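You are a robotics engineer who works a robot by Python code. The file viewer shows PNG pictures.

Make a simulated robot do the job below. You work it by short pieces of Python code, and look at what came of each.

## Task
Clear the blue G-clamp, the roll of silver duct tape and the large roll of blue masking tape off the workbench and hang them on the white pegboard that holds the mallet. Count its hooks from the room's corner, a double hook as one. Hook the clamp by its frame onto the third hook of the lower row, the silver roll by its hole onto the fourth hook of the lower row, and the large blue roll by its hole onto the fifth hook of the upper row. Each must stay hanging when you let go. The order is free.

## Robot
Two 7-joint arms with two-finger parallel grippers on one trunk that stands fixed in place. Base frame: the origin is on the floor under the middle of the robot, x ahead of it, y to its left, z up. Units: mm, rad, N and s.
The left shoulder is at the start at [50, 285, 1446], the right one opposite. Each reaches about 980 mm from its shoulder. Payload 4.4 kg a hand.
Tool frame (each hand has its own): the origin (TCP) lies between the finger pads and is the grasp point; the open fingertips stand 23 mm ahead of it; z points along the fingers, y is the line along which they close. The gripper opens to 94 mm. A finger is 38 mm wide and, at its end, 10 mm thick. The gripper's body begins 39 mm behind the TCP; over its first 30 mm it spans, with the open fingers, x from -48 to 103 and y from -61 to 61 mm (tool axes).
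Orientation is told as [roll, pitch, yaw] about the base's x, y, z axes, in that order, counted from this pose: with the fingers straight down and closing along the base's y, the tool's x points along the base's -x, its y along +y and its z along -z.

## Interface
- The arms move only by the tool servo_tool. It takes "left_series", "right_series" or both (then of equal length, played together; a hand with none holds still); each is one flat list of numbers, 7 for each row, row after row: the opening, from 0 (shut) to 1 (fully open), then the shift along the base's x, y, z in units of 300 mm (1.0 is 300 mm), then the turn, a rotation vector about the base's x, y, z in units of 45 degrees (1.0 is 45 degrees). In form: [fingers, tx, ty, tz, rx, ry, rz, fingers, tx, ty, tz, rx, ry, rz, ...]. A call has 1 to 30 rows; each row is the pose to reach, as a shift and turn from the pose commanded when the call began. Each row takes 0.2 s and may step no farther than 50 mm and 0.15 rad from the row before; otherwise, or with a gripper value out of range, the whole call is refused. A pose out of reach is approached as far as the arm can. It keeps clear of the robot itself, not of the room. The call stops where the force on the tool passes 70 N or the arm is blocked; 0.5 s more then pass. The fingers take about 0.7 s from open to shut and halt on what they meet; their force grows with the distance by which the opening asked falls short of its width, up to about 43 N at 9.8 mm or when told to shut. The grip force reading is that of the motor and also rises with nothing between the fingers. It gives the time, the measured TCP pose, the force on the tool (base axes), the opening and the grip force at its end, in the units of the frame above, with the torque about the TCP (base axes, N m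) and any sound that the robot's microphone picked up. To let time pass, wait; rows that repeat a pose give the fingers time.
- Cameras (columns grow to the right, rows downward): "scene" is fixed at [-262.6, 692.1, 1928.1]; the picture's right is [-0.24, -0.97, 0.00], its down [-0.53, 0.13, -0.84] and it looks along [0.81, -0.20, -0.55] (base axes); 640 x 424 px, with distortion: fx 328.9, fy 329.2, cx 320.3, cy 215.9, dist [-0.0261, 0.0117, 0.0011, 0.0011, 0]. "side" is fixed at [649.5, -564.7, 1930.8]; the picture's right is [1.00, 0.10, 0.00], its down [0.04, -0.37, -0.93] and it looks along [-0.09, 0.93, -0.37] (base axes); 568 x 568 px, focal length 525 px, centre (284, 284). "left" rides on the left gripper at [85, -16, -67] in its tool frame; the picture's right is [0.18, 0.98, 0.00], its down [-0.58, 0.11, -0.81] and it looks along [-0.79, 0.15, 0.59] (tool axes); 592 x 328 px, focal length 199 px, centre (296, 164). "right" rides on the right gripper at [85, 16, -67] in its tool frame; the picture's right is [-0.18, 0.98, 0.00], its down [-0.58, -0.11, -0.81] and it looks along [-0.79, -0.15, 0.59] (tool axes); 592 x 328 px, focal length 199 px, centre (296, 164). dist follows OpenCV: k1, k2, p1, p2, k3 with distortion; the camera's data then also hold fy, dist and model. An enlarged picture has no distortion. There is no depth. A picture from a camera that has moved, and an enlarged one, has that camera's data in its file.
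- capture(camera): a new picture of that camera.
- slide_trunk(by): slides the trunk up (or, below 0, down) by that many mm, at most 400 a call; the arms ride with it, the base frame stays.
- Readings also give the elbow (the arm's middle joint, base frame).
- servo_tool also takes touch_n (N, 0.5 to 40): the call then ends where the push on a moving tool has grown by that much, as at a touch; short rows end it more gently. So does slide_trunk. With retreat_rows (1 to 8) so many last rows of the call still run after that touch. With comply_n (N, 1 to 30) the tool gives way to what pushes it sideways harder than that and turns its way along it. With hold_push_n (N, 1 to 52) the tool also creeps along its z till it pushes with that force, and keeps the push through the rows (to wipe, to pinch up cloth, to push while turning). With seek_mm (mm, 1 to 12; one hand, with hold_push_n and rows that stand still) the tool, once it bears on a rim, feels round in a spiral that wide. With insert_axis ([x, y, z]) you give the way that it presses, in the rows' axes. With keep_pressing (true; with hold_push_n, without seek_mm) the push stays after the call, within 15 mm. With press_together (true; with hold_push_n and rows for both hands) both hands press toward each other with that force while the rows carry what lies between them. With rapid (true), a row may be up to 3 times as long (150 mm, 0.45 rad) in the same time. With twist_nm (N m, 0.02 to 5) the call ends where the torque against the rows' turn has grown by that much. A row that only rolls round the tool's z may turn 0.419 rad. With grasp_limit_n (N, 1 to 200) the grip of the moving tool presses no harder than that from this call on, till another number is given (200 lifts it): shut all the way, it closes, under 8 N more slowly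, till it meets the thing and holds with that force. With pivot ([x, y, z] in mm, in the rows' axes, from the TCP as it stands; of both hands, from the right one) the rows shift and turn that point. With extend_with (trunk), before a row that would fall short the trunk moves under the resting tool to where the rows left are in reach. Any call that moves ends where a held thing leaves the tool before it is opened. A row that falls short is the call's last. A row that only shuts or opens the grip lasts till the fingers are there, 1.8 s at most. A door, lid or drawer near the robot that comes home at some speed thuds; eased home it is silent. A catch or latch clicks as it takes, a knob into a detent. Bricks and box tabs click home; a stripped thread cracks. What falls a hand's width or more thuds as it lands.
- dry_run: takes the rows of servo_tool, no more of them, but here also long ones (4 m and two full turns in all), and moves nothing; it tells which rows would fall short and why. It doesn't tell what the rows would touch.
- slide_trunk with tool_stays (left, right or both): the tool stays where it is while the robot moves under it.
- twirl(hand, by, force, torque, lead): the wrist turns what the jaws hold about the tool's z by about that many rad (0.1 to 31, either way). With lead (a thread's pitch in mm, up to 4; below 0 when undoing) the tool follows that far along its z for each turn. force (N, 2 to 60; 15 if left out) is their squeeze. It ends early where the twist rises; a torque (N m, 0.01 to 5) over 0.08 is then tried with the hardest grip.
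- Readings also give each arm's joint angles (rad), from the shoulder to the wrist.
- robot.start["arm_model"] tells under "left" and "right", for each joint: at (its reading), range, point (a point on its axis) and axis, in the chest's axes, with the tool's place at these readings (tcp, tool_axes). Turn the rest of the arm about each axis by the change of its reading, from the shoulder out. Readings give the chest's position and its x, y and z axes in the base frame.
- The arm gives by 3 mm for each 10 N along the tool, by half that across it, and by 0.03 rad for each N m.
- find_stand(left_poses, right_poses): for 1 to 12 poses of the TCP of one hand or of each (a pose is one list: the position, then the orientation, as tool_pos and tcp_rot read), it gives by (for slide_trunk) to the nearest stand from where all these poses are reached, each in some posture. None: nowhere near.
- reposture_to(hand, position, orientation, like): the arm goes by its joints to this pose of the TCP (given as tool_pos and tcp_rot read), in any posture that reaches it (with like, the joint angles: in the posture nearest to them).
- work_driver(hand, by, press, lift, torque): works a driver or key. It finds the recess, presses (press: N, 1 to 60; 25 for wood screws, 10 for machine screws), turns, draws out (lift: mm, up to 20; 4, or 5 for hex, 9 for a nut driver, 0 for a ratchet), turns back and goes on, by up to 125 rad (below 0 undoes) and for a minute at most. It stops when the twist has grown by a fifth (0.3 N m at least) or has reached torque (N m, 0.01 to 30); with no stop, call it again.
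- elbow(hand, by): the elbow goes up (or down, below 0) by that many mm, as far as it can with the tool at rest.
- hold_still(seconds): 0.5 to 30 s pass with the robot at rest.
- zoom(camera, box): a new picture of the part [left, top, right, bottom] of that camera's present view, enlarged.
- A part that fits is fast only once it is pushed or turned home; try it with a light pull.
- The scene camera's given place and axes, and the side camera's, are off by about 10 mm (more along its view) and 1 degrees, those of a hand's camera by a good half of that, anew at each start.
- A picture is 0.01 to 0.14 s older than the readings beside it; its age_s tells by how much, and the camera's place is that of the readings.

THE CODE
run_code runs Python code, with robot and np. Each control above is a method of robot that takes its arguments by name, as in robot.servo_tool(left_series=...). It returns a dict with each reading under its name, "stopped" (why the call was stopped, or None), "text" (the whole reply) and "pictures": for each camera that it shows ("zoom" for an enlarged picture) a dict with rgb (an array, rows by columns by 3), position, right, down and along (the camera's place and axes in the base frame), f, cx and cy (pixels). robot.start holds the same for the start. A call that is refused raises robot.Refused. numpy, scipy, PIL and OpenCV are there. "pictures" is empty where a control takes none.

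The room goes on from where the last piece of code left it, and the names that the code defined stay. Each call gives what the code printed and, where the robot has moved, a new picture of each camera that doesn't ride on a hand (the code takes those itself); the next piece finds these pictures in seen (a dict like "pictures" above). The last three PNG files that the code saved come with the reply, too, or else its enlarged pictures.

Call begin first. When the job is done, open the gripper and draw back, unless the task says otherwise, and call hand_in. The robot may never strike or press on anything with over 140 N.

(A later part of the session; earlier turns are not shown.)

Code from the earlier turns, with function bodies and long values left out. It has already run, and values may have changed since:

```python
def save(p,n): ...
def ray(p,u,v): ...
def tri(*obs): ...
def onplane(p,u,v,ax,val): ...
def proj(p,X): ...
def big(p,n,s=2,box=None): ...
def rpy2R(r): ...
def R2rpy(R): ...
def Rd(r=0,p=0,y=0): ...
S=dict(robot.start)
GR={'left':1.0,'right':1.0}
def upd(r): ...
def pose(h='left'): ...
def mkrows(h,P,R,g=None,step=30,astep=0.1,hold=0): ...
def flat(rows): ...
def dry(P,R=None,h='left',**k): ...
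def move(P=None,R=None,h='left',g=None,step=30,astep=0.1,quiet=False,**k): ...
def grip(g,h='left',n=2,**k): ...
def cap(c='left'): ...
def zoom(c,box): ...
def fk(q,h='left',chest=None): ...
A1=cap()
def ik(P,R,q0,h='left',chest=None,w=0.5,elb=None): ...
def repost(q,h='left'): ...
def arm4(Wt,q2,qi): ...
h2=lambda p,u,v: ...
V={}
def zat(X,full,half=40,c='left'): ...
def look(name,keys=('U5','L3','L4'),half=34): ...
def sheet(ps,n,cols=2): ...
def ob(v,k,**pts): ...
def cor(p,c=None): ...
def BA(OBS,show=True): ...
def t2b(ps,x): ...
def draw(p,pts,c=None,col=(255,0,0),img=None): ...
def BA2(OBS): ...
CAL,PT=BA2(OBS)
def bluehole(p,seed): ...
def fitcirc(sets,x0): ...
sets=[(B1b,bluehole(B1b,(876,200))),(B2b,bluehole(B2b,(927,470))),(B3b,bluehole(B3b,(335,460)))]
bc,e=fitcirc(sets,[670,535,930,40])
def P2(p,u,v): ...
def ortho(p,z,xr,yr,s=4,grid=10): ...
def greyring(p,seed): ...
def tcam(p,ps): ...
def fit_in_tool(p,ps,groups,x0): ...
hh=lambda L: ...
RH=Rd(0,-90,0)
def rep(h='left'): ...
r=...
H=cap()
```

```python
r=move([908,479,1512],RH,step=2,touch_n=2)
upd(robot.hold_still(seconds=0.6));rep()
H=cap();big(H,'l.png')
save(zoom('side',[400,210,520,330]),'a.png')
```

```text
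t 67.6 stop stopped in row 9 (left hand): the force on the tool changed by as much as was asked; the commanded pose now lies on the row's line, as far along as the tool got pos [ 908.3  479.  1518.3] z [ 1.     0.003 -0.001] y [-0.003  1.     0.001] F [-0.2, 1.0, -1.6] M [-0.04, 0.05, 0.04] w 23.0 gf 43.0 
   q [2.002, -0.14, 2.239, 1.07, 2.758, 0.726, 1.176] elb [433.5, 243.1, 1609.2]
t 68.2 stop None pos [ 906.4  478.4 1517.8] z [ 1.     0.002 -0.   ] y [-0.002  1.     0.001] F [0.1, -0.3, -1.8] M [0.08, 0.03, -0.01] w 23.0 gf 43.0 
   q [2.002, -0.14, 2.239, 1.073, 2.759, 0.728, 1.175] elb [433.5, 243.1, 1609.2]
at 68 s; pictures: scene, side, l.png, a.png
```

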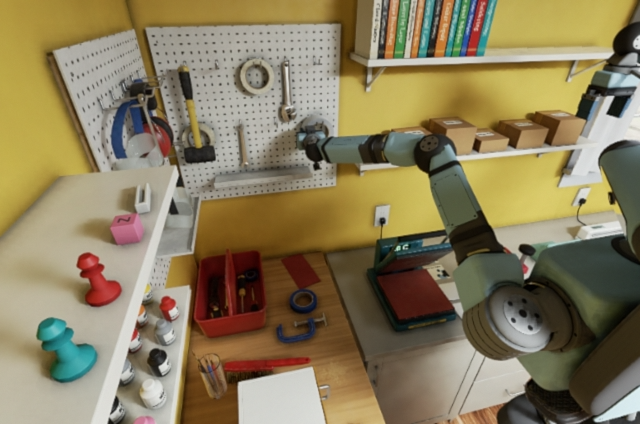

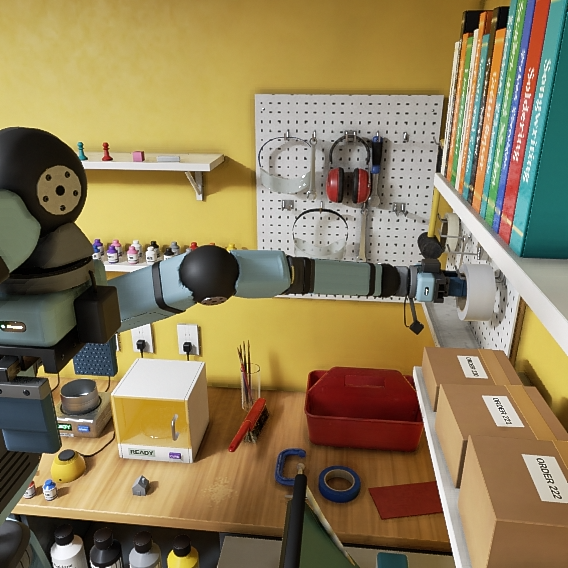

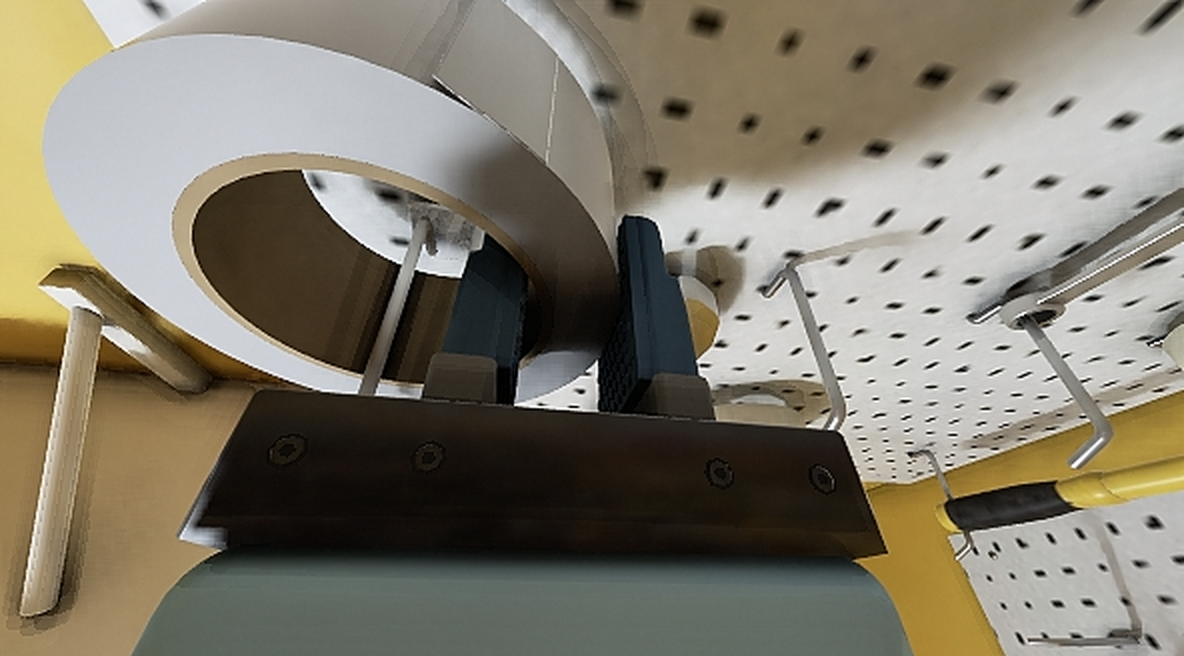

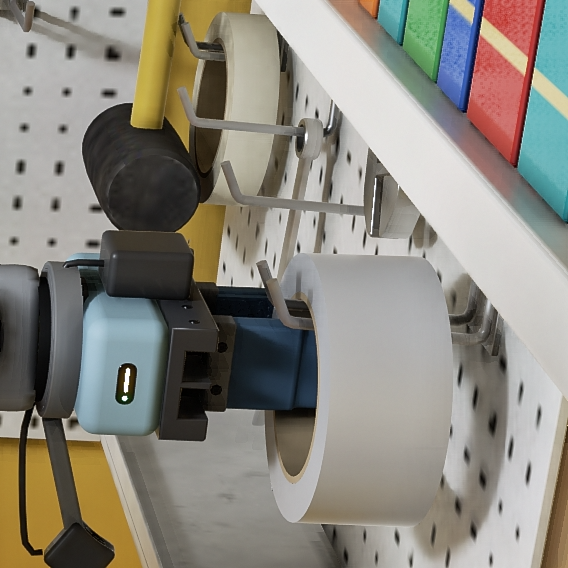

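```python
rows=[[g,0,0,0,0,0,0] for g in (0.28,0.32,0.36,0.42,0.48,0.52,0.52)]
upd(robot.servo_tool(left_series=flat(rows)));GR['left']=0.52;rep()
H=cap();big(H,'l.png')
P,_=pose()
r=move([850,P[1],P[2]-1],RH,step=8,touch_n=3)
save(zoom('side',[400,210,520,330]),'a.png')
```

```text
t 70.3 stop None pos [ 906.5  478.3 1517.9] z [1.    0.001 0.006] y [-0.001  1.     0.002] F [-0.1, 0.2, -0.3] M [-0.04, -0.02, 0.03] w 48.8 gf 0.1 
   q [2.0, -0.14, 2.238, 1.072, 2.768, 0.731, 1.169] elb [439.2, 242.0, 1608.7]
t 72.9 stop None pos [ 850.4  477.6 1517.7] z [ 1.     0.004 -0.001] y [-0.004  1.     0.002] F [-0.4, -0.3, -0.6] M [0.03, 0.02, -0.03] w 48.8 gf 0.0 
   q [2.077, -0.22, 2.227, 1.323, 2.784, 0.871, 1.136] elb [418.8, 207.6, 1635.3]
at 73 s; pictures: scene, side, l.png, a.png
```

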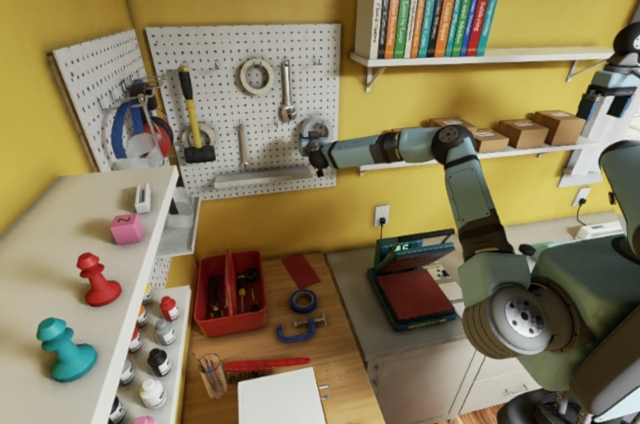

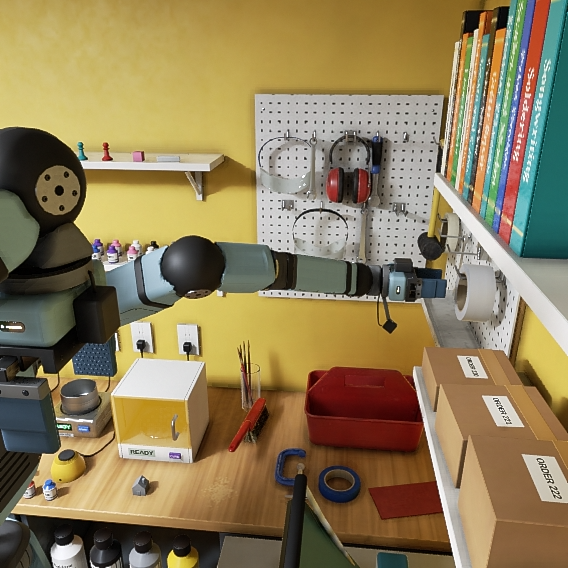

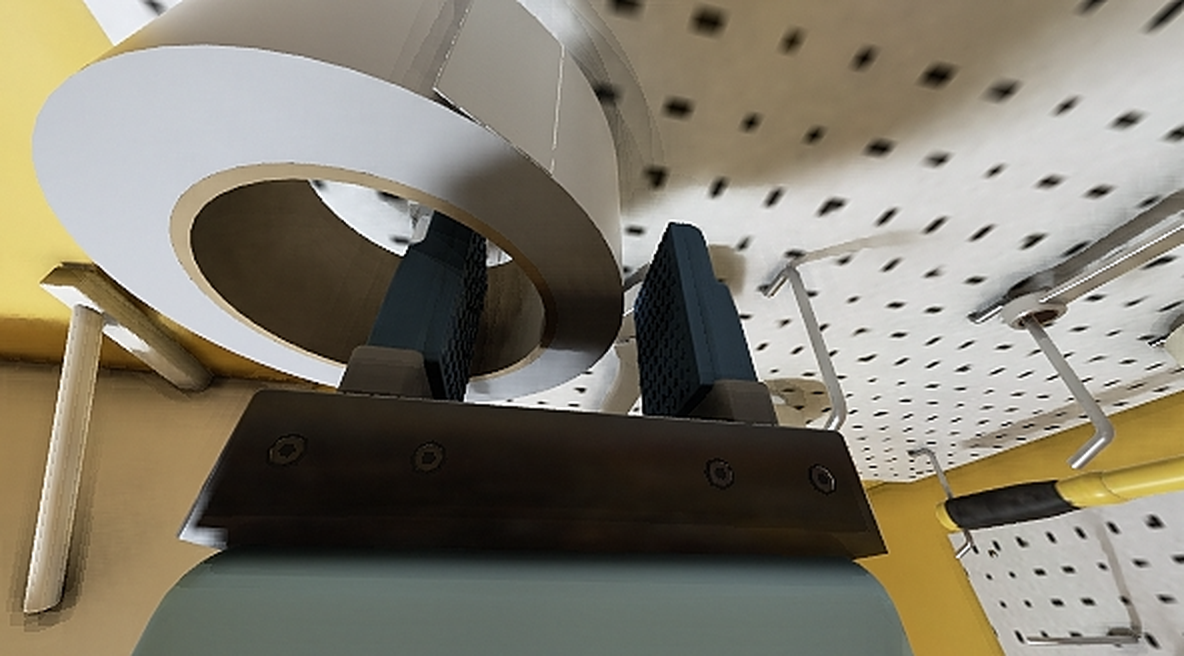

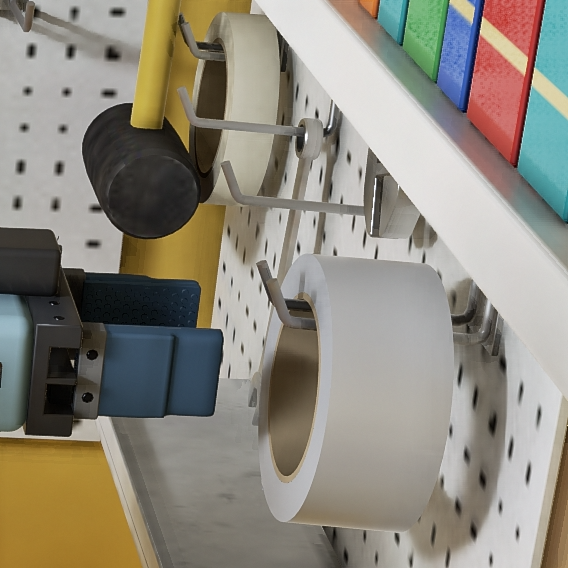

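```python
move([740,490,1500],Rd(0,-80,0))
move([640,540,1300],Rd(0,-30,0))
Rg=Rd(0,0,0);Pg=np.array([bc[0],bc[1]+44,911])
dry(Pg,Rg)
move([660,580,1080],Rg)
move(Pg+[0,0,50],Rg,step=15)
G=cap();big(G,'l.png')
save(zoom('side',[270,410,400,540]),'a.png')
```

```text
t 74.3 stop None pos [ 740.2  492.  1500.6] z [ 0.985 -0.004 -0.17 ] y [ 0.004  1.    -0.002] F [0.4, -0.1, -0.7] M [0.02, 0.03, -0.03] w 48.8 gf 0.1 
   q [2.218, -0.291, 2.218, 1.691, 2.571, 1.031, 1.18] elb [379.0, 181.6, 1680.0]
t 76.7 stop None pos [ 638.6  540.6 1297.8] z [ 0.493  0.005 -0.87 ] y [0.002 1.    0.006] F [0.4, -0.7, 0.4] M [-0.01, -0.01, 0.03] w 48.8 gf 0.2 
   q [2.03, -0.225, 2.152, 1.709, 1.73, 0.991, 1.59] elb [425.6, 206.8, 1619.4]
every row is in reach
t 78.7 stop None pos [ 661.9  579.3 1080. ] z [ 0.003 -0.008 -1.   ] y [-0.007  1.    -0.008] F [-0.3, -0.2, 0.7] M [-0.01, -0.02, -0.01] w 48.8 gf 0.1 
   q [1.56, -0.045, 2.119, 1.157, 1.347, 1.073, 2.089] elb [469.3, 281.2, 1430.0]
t 81.0 stop None pos [674.2 594.5 963.1] z [ 0.001  0.001 -1.   ] y [0.004 1.    0.001] F [0.6, 0.0, -0.3] M [0.01, -0.01, 0.03] w 48.8 gf 0.0 
   q [1.328, 0.08, 2.133, 0.827, 1.377, 1.009, 2.218] elb [451.4, 336.7, 1334.1]
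at 81 s; pictures: scene, side, l.png, a.png
```

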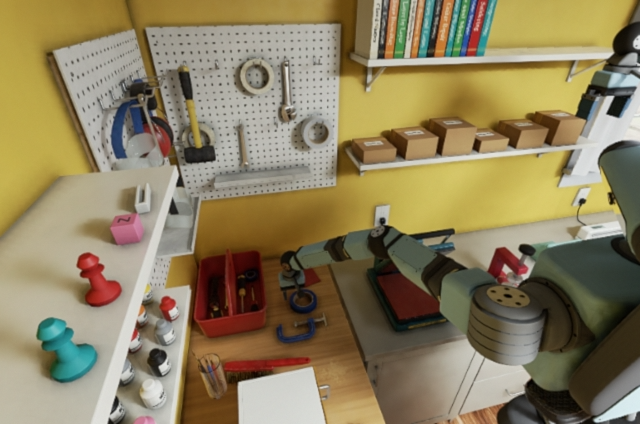

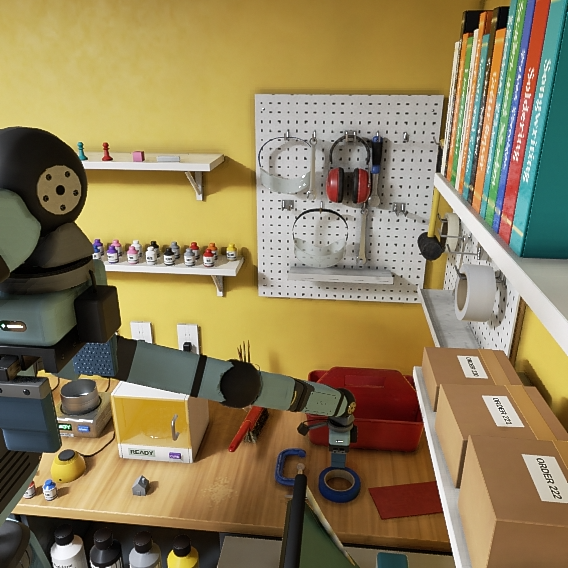

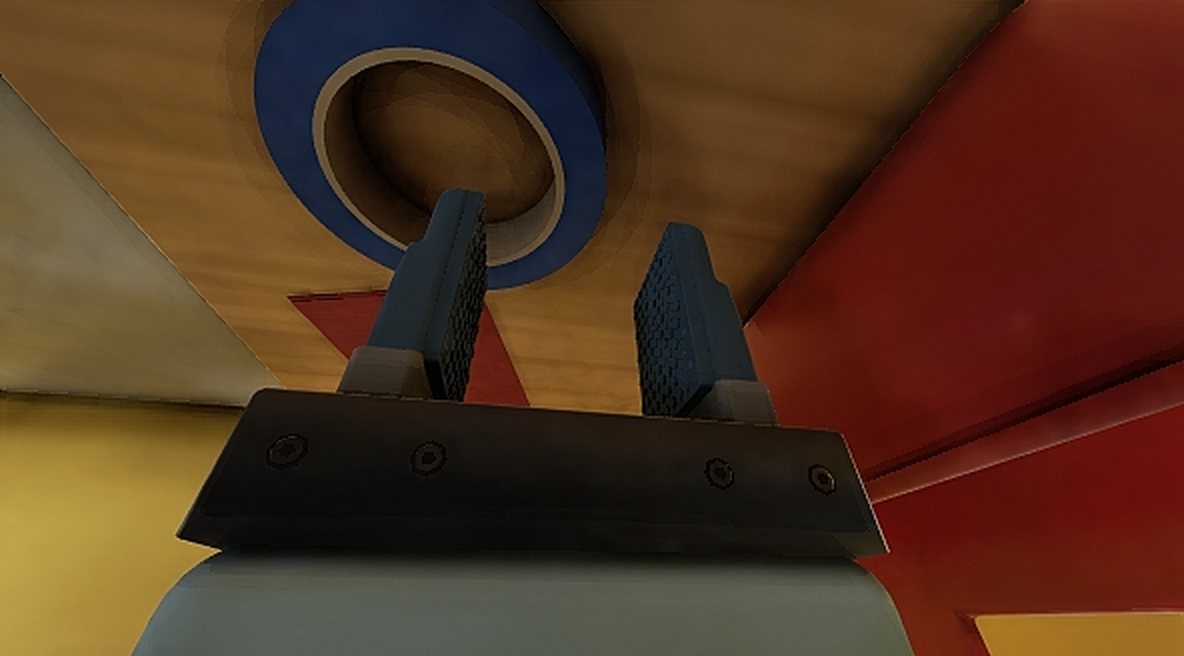

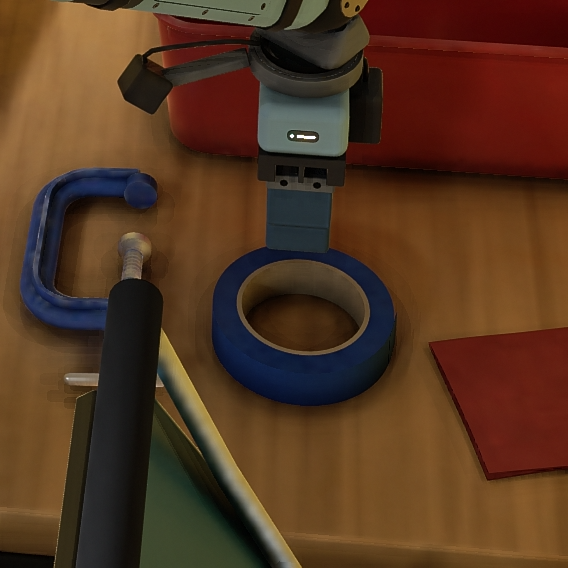

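```python
pts=hh([(312,125),(405,47),(500,79),(566,185),(500,266),(350,207)])
b2,e=fitcirc([(p,c[::8]) for p,c in sets]+[(G,np.vstack([pts]*3))],bc);print(b2,e)
Pg=np.array([b2[0],b2[1]+44,max(b2[2]+3,910)])
move(Pg+[0,0,25],Rg,step=10,touch_n=5)
r=move(Pg,Rg,step=5,touch_n=5)
if not r['stopped']:
    grip(0.0,n=5)
    move(Pg+[0,0,60],Rg,step=12)
    upd(robot.hold_still(seconds=0.6));rep()
G2=cap();big(G2,'l.png')
```

```text
[676.2 553.6 906.9  40.9] 0.87
t 82.5 stop None pos [677.4 598.8 933.5] z [ 0.001  0.001 -1.   ] y [0.002 1.    0.001] F [0.0, 0.8, -0.1] M [-0.03, -0.04, 0.0] w 48.8 gf 0.1 
   q [1.26, 0.122, 2.131, 0.71, 1.377, 1.0, 2.274] elb [444.3, 353.2, 1309.1]
t 83.9 stop None pos [675.9 597.5 910.9] z [ 0.001  0.    -1.   ] y [-0.007  1.     0.   ] F [-1.0, -0.3, 0.3] M [-0.01, 0.0, 0.01] w 48.8 gf 0.1 
   q [1.211, 0.145, 2.131, 0.637, 1.381, 0.988, 2.32] elb [434.9, 363.9, 1291.1]
t 85.2 stop None pos [676.  597.9 911.1] z [-0.001  0.001 -1.   ] y [-0.007  1.     0.001] F [0.1, 0.1, -0.2] M [0.04, 0.05, -0.03] w 21.5 gf 42.9 
   q [1.211, 0.147, 2.129, 0.634, 1.379, 0.988, 2.321] elb [434.9, 363.9, 1291.1]
t 86.7 stop None pos [675.2 597.7 969.5] z [-0.006  0.007 -1.   ] y [0.004 1.    0.007] F [-0.2, -1.5, -0.9] M [0.03, -0.02, -0.01] w 21.4 gf 42.6 
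   q [1.339, 0.084, 2.138, 0.827, 1.354, 1.012, 2.224] elb [453.5, 334.2, 1341.0]
t 87.3 stop None pos [675.1 598.2 969.4] z [-0.006  0.007 -1.   ] y [0.002 1.    0.007] F [0.5, 0.1, -0.9] M [0.05, -0.01, -0.01] w 21.4 gf 43.6 
   q [1.339, 0.086, 2.138, 0.827, 1.356, 1.012, 2.224] elb [453.5, 334.2, 1341.0]
at 87 s; pictures: scene, side, l.png
```

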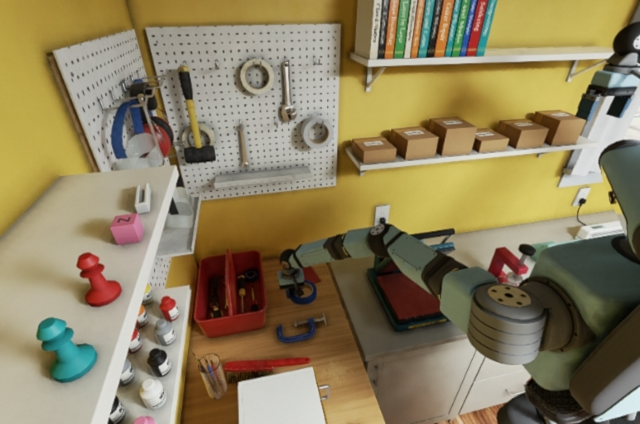

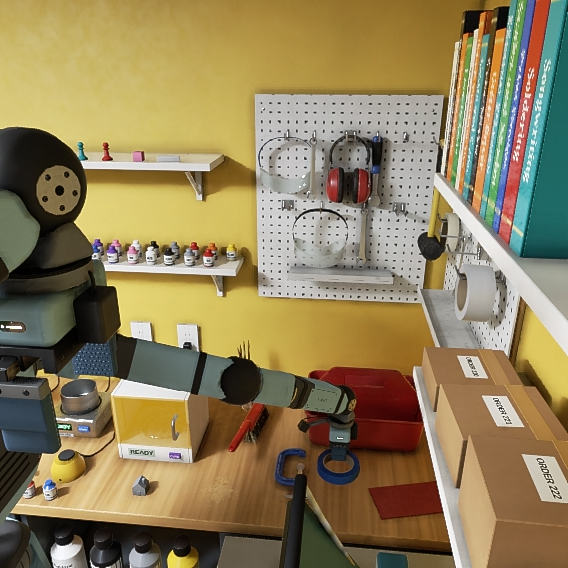

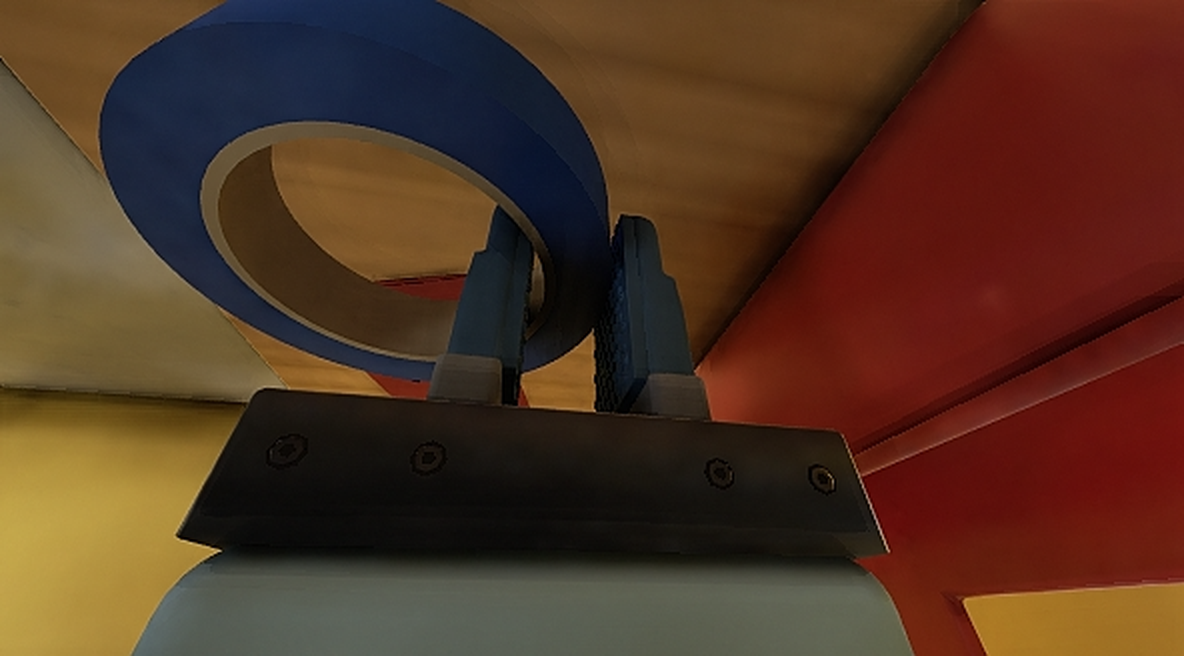

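```python
rc=fit_in_tool(G2,pose(),[(40.8,0,hh([(201,190),(315,121),(450,159),(556,290),(300,325),(410,359)])),(55.5,0,hh([(100,135),(270,20),(500,120),(200,290),(340,365)]))],[0,-45,3])
print('U4 tip',tri(P2(V['v5']['U5'],1128,635),P2(V['v4']['full'],339,162),P2(A1,537/2,302/2)))
move([640,560,1150],Rd(0,-10,0))
move([640,520,1400],Rd(0,-50,0))
dry([760,483,1759],RH)
move([760,483,1759],RH)
dry([912,483,1759],RH)
move([842,483,1759],RH,step=15)
H=cap();big(H,'l.png')
save(zoom('scene',[260,20,380,120]),'b.png')
```

```text
[  3.6 -45.9   5.3] [-0.2  0.6  0.5  0.4  0.8 -0.5 -0.2  0.9 -1.6 -1.   0.6]
U4 tip (array([ 890.8,  535.9, 1770.4]), [1.8, 0.2, 1.8])
t 89.3 stop None pos [ 642.2  562.7 1151.5] z [ 0.176 -0.01  -0.984] y [ 0.002  1.    -0.01 ] F [-0.3, 0.8, -1.2] M [0.03, 0.0, 0.0] w 21.4 gf 42.8 
   q [1.758, -0.127, 2.166, 1.445, 1.48, 0.993, 1.854] elb [460.0, 247.7, 1508.3]
t 91.7 stop None pos [ 638.9  516.4 1396.9] z [ 0.769  0.005 -0.639] y [-0.002  1.     0.005] F [0.9, 0.1, -0.4] M [0.03, 0.01, -0.01] w 21.4 gf 43.0 
   q [2.22, -0.279, 2.189, 1.861, 2.042, 1.012, 1.349] elb [385.1, 186.7, 1686.4]
every row is in reach
t 94.7 stop None pos [ 759.9  483.9 1762. ] z [ 1.    -0.    -0.001] y [-0.     1.    -0.004] F [0.0, 0.0, -0.9] M [0.03, 0.04, 0.01] w 21.4 gf 42.8 
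   q [2.447, -0.258, 2.135, 1.361, 2.288, 0.841, 1.552] elb [321.3, 193.3, 1752.9]
every row is in reach
t 96.4 stop None pos [ 839.2  483.  1757.7] z [ 1.     0.003 -0.001] y [-0.003  1.    -0.002] F [0.4, 0.3, -1.0] M [0.05, 0.02, -0.01] w 21.4 gf 42.8 
   q [2.311, -0.159, 2.138, 1.058, 2.248, 0.707, 1.669] elb [365.2, 237.5, 1719.6]
at 96 s; pictures: scene, side, l.png, b.png
```

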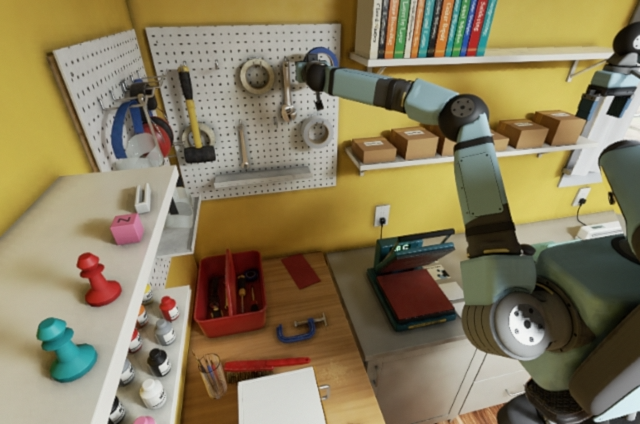

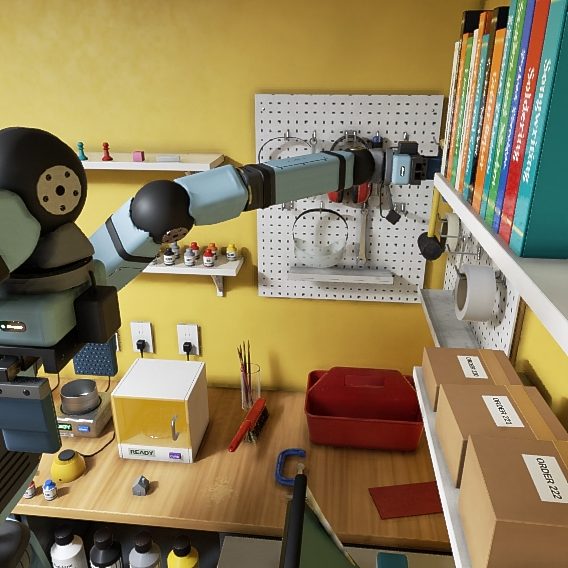

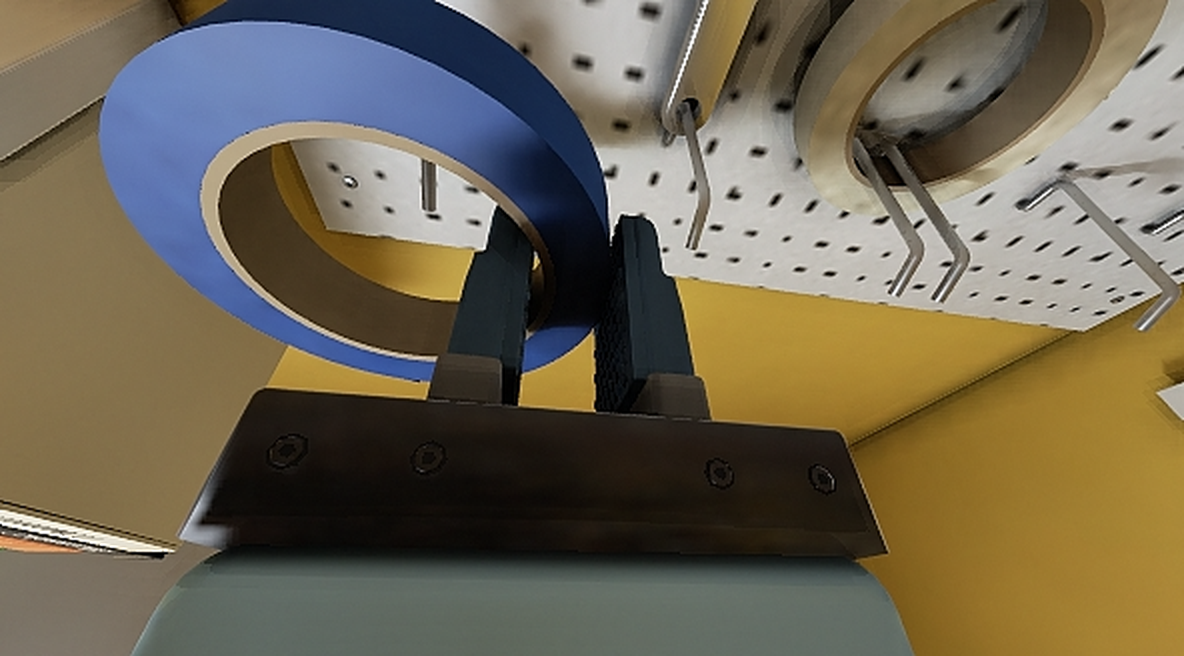

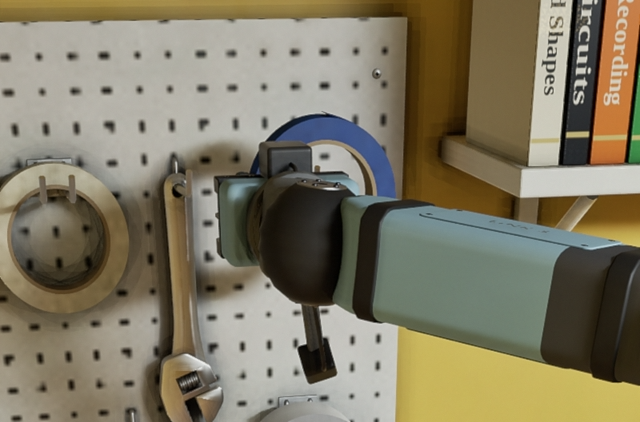

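```python
print(proj(cor(H),PT['U5tip'])*2)
r=move([885,481,1759],RH,step=8,touch_n=4)
H1=cap()
if not r['stopped']: r=move([917,480,1757],RH,step=8,touch_n=4)
if not r['stopped']: r=move([917,479.5,1732],RH,step=6,touch_n=3)
H=cap();big(H1,'a.png');big(H,'l.png')
```

```text
[427.311 216.947]
t 98.6 stop None pos [ 886.7  482.7 1758.3] z [ 1.     0.    -0.001] y [0.    1.    0.004] F [0.0, -0.2, -0.9] M [0.08, 0.02, 0.0] w 21.4 gf 43.1 
   q [2.218, -0.075, 2.126, 0.808, 2.159, 0.616, 1.806] elb [392.3, 267.2, 1689.3]
t 100.3 stop None pos [ 916.8  477.3 1757.7] z [ 1.    -0.004  0.002] y [0.004 1.    0.001] F [-0.1, 0.5, -1.7] M [0.03, 0.03, -0.01] w 21.4 gf 43.1 
   q [2.14, -0.007, 2.107, 0.602, 2.068, 0.553, 1.963] elb [408.7, 300.0, 1664.2]
t 101.8 stop None pos [ 917.9  481.1 1732.2] z [ 1.    -0.004  0.004] y [ 0.004  1.    -0.   ] F [-0.1, -0.6, -1.1] M [0.01, 0.01, 0.01] w 21.4 gf 43.0 
   q [2.136, -0.024, 2.135, 0.674, 2.155, 0.56, 1.843] elb [410.4, 290.1, 1660.7]
at 102 s; pictures: scene, side, a.png, l.png
```

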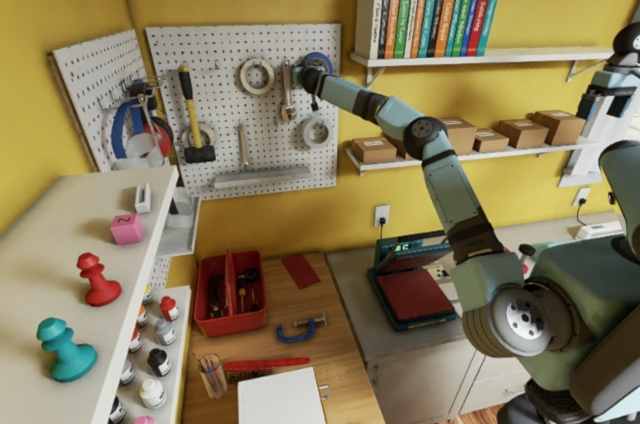

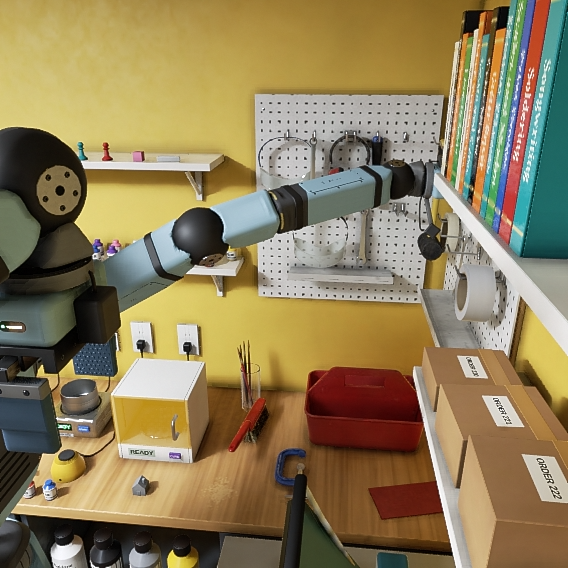

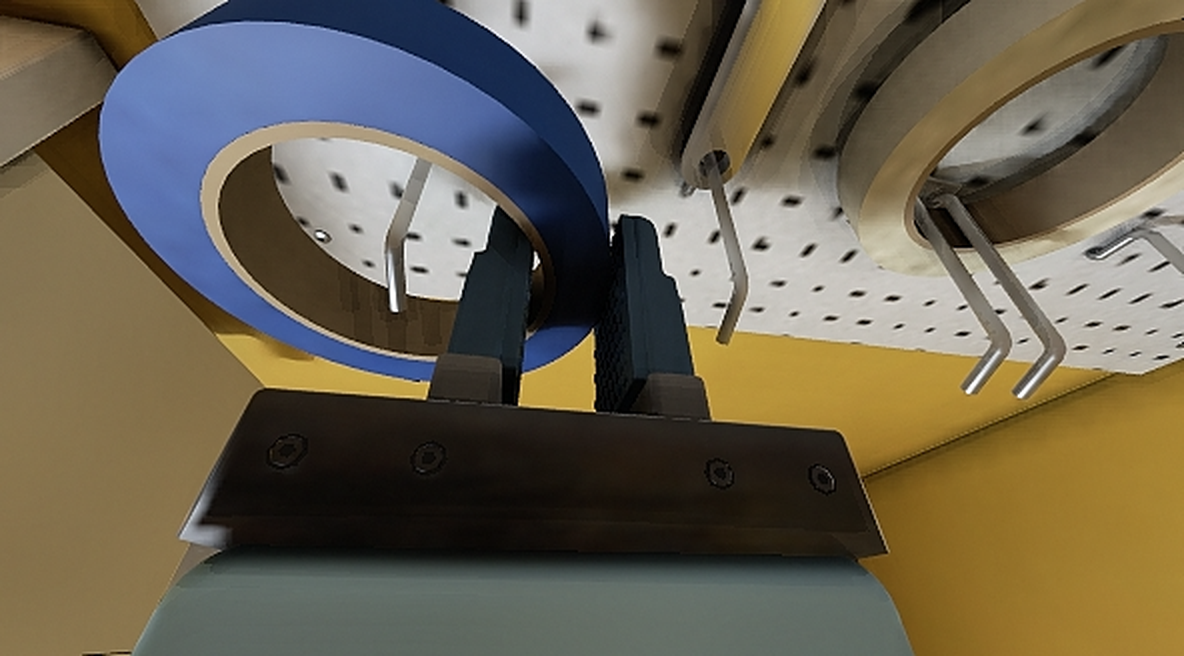

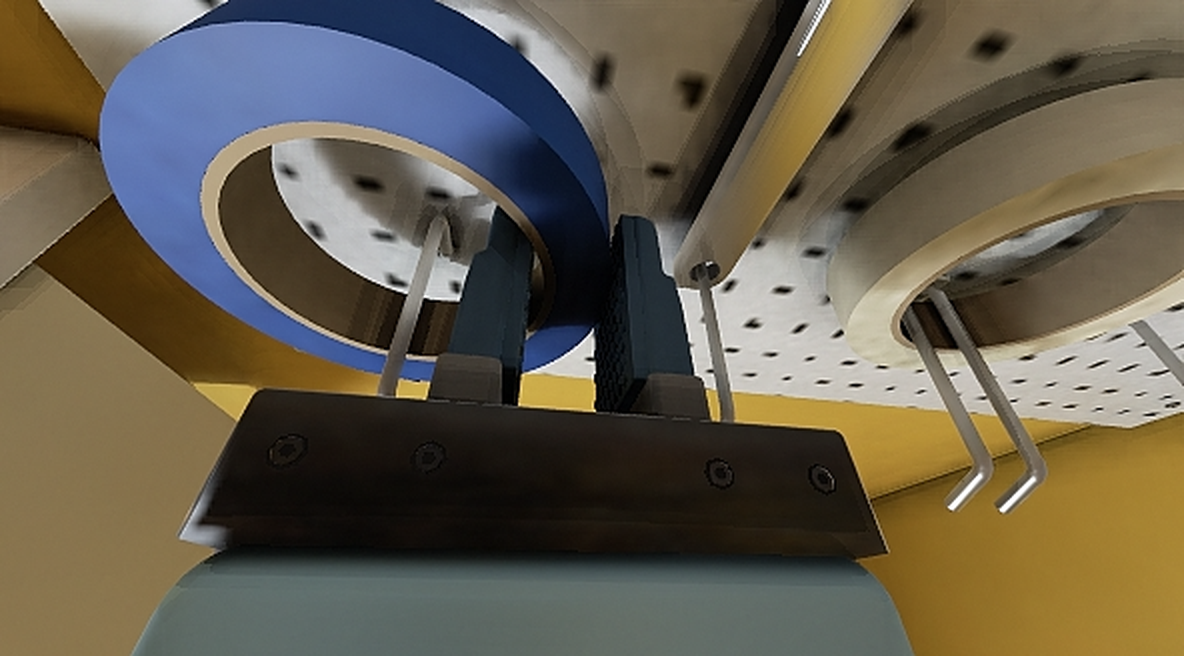

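```python
r=move([917,479.5,1710],RH,step=2,touch_n=2)
upd(robot.hold_still(seconds=0.6));rep()
H=cap();big(H,'l.png')
```

```text
t 104.3 stop stopped in row 10 (left hand): the force on the tool changed by as much as was asked; the commanded pose now lies on the row's line, as far along as the tool got pos [ 916.4  480.1 1718.5] z [ 1.    -0.    -0.001] y [-0.     1.    -0.005] F [0.3, -0.3, 0.1] M [-0.01, 0.0, 0.0] w 21.4 gf 42.9 
   q [2.138, -0.045, 2.147, 0.73, 2.208, 0.564, 1.778] elb [409.8, 282.4, 1664.1]
t 104.9 stop None pos [ 916.2  480.2 1718.5] z [ 1.     0.001 -0.001] y [-0.001  1.    -0.004] F [-0.6, -0.1, 0.2] M [0.05, 0.01, 0.04] w 21.4 gf 42.8 
   q [2.136, -0.045, 2.147, 0.73, 2.21, 0.564, 1.778] elb [409.8, 282.4, 1664.1]
at 105 s; pictures: scene, side, l.png
```

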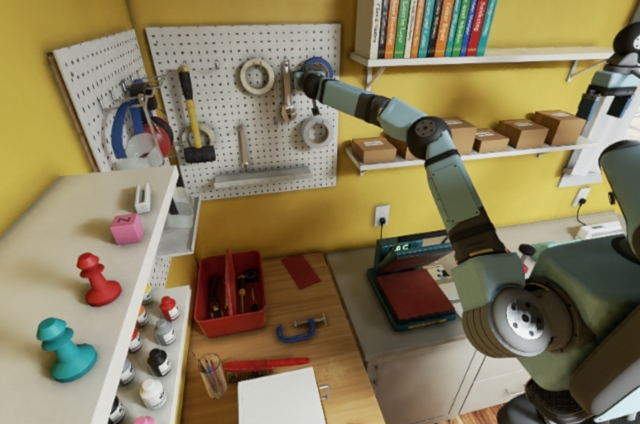

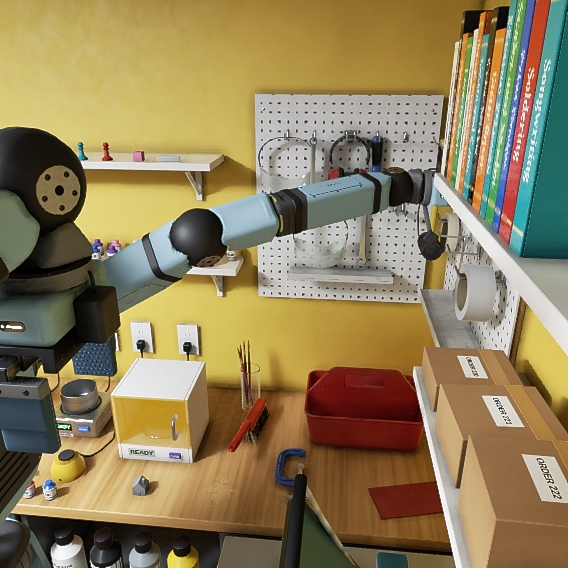

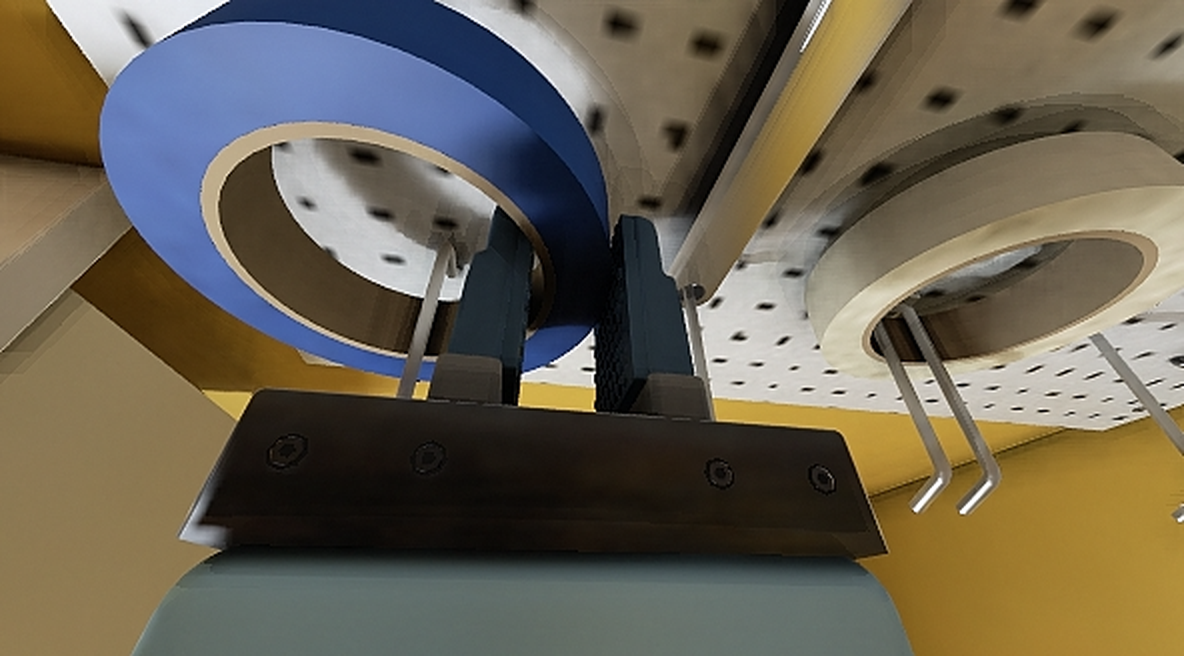

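```python
rows=[[g,0,0,0,0,0,0] for g in (0.26,0.30,0.34,0.39,0.44,0.48,0.48)]
upd(robot.servo_tool(left_series=flat(rows)));GR['left']=0.48;rep()
P,_=pose()
r=move([855,P[1],P[2]-1],RH,step=8,touch_n=3)
H=cap();big(H,'l.png')
if not r['stopped']: move([740,500,1680],Rd(0,-70,0))
H=cap();big(H,'a.png')
```

```text
t 106.6 stop None pos [ 916.3  480.1 1718.6] z [ 1.     0.001 -0.001] y [-0.001  1.    -0.004] F [-0.1, 0.1, 1.4] M [-0.01, -0.01, 0.01] w 45.3 gf 0.0 
   q [2.136, -0.045, 2.147, 0.73, 2.21, 0.564, 1.778] elb [409.8, 282.4, 1664.1]
t 109.7 stop None pos [ 856.5  479.3 1717.8] z [ 1.     0.002 -0.001] y [-0.002  1.    -0.003] F [0.4, 0.8, 0.4] M [-0.02, 0.0, -0.03] w 45.3 gf 0.0 
   q [2.257, -0.169, 2.147, 1.073, 2.347, 0.702, 1.587] elb [381.3, 232.6, 1698.5]
t 111.6 stop None pos [ 738.5  500.3 1680.3] z [ 0.94   0.005 -0.341] y [-0.003  1.     0.006] F [0.8, -0.2, -0.2] M [0.01, 0.01, 0.03] w 45.3 gf 0.1 
   q [2.41, -0.269, 2.093, 1.429, 1.925, 0.93, 1.758] elb [332.9, 191.3, 1743.4]
at 112 s; pictures: scene, side, l.png, a.png
```

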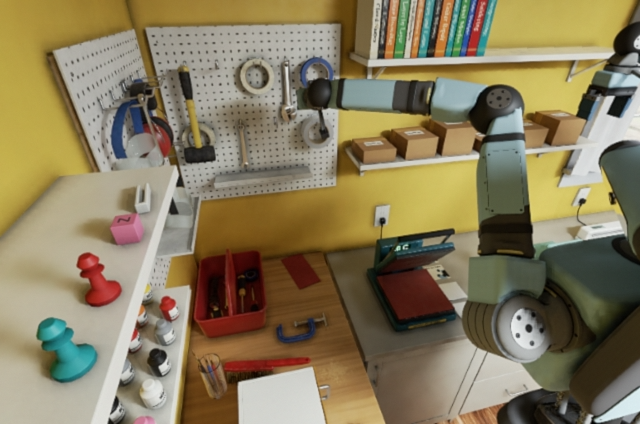

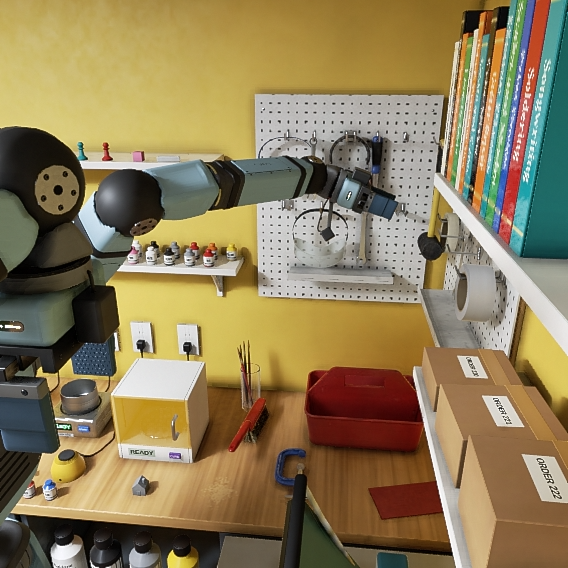

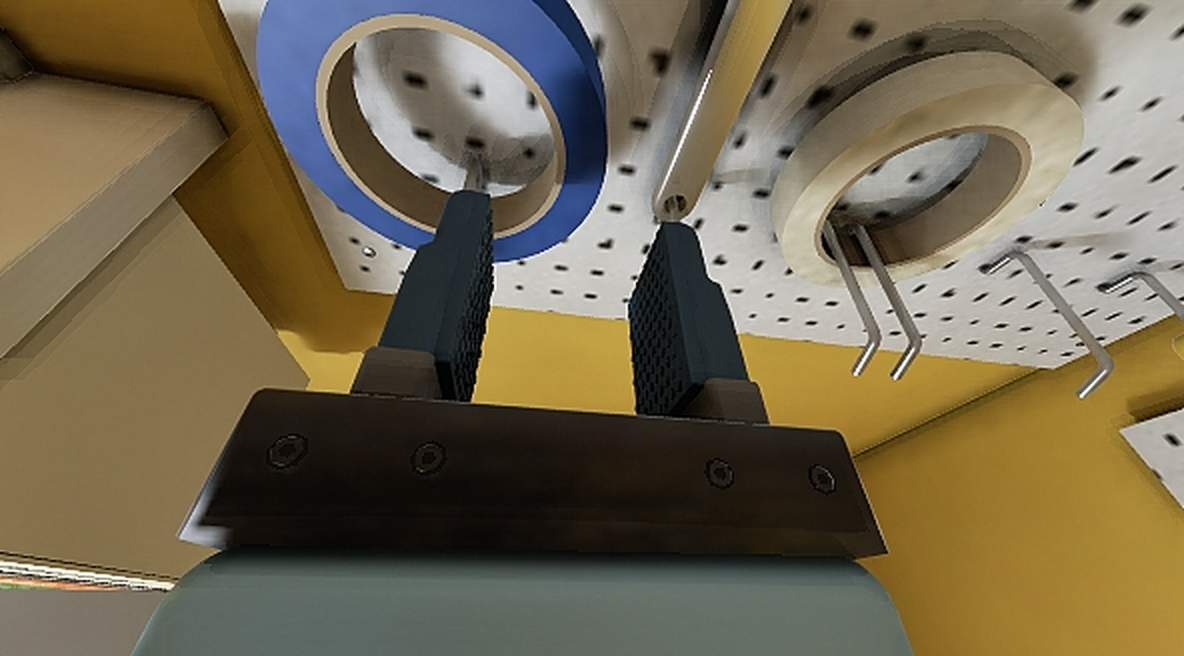

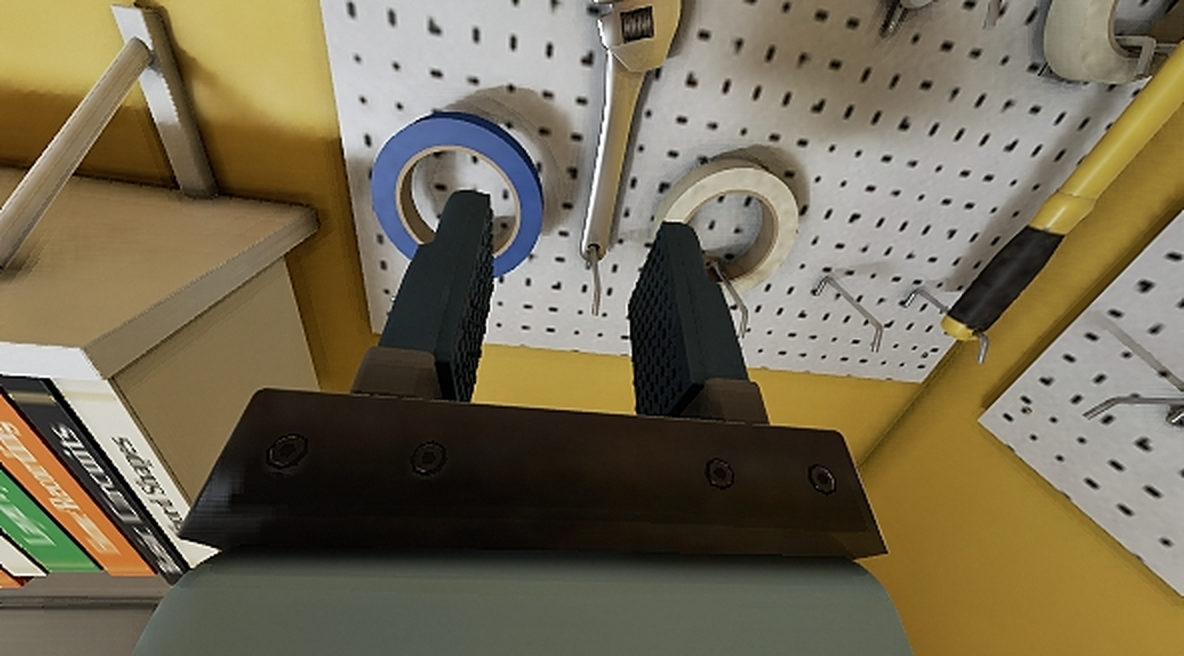

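```python
move([640,540,1400],Rd(0,-40,0))
move([560,570,1200],Rd(0,0,-30))
Rg=Rd(0,0,-90);Pg=np.array([509,607,909.])
dry(Pg+[0,0,150],Rg)
move(Pg+[0,0,170],Rg,g=0.5)
G0=cap();big(G0,'l.png')
dry(Pg,Rg)
```

```text
t 114.7 stop None pos [ 639.5  537.2 1399.6] z [ 0.642 -0.009 -0.767] y [ 0.007  1.    -0.005] F [0.4, 0.0, 0.0] M [0.01, -0.03, -0.01] w 45.3 gf 0.0 
   q [2.201, -0.244, 2.133, 1.759, 1.763, 1.028, 1.553] elb [385.0, 200.9, 1676.4]
t 116.9 stop None pos [ 561.8  572.8 1199.6] z [-0.004 -0.    -1.   ] y [ 0.499  0.866 -0.002] F [0.5, 0.7, -0.1] M [0.0, 0.01, 0.02] w 45.3 gf 0.1 
   q [1.829, -0.171, 2.098, 1.628, 1.311, 1.089, 1.295] elb [453.6, 231.4, 1544.3]
every row is in reach
t 119.5 stop None pos [ 509.3  605.1 1079.2] z [ 0.006 -0.002 -1.   ] y [ 1.    -0.     0.006] F [-0.6, 0.3, -0.6] M [-0.01, -0.02, 0.0] w 47.1 gf 0.1 
   q [1.709, -0.009, 2.264, 1.611, 1.433, 0.881, 0.065] elb [468.7, 297.5, 1492.3]
every row is in reach
at 119 s; pictures: scene, side, l.png
```

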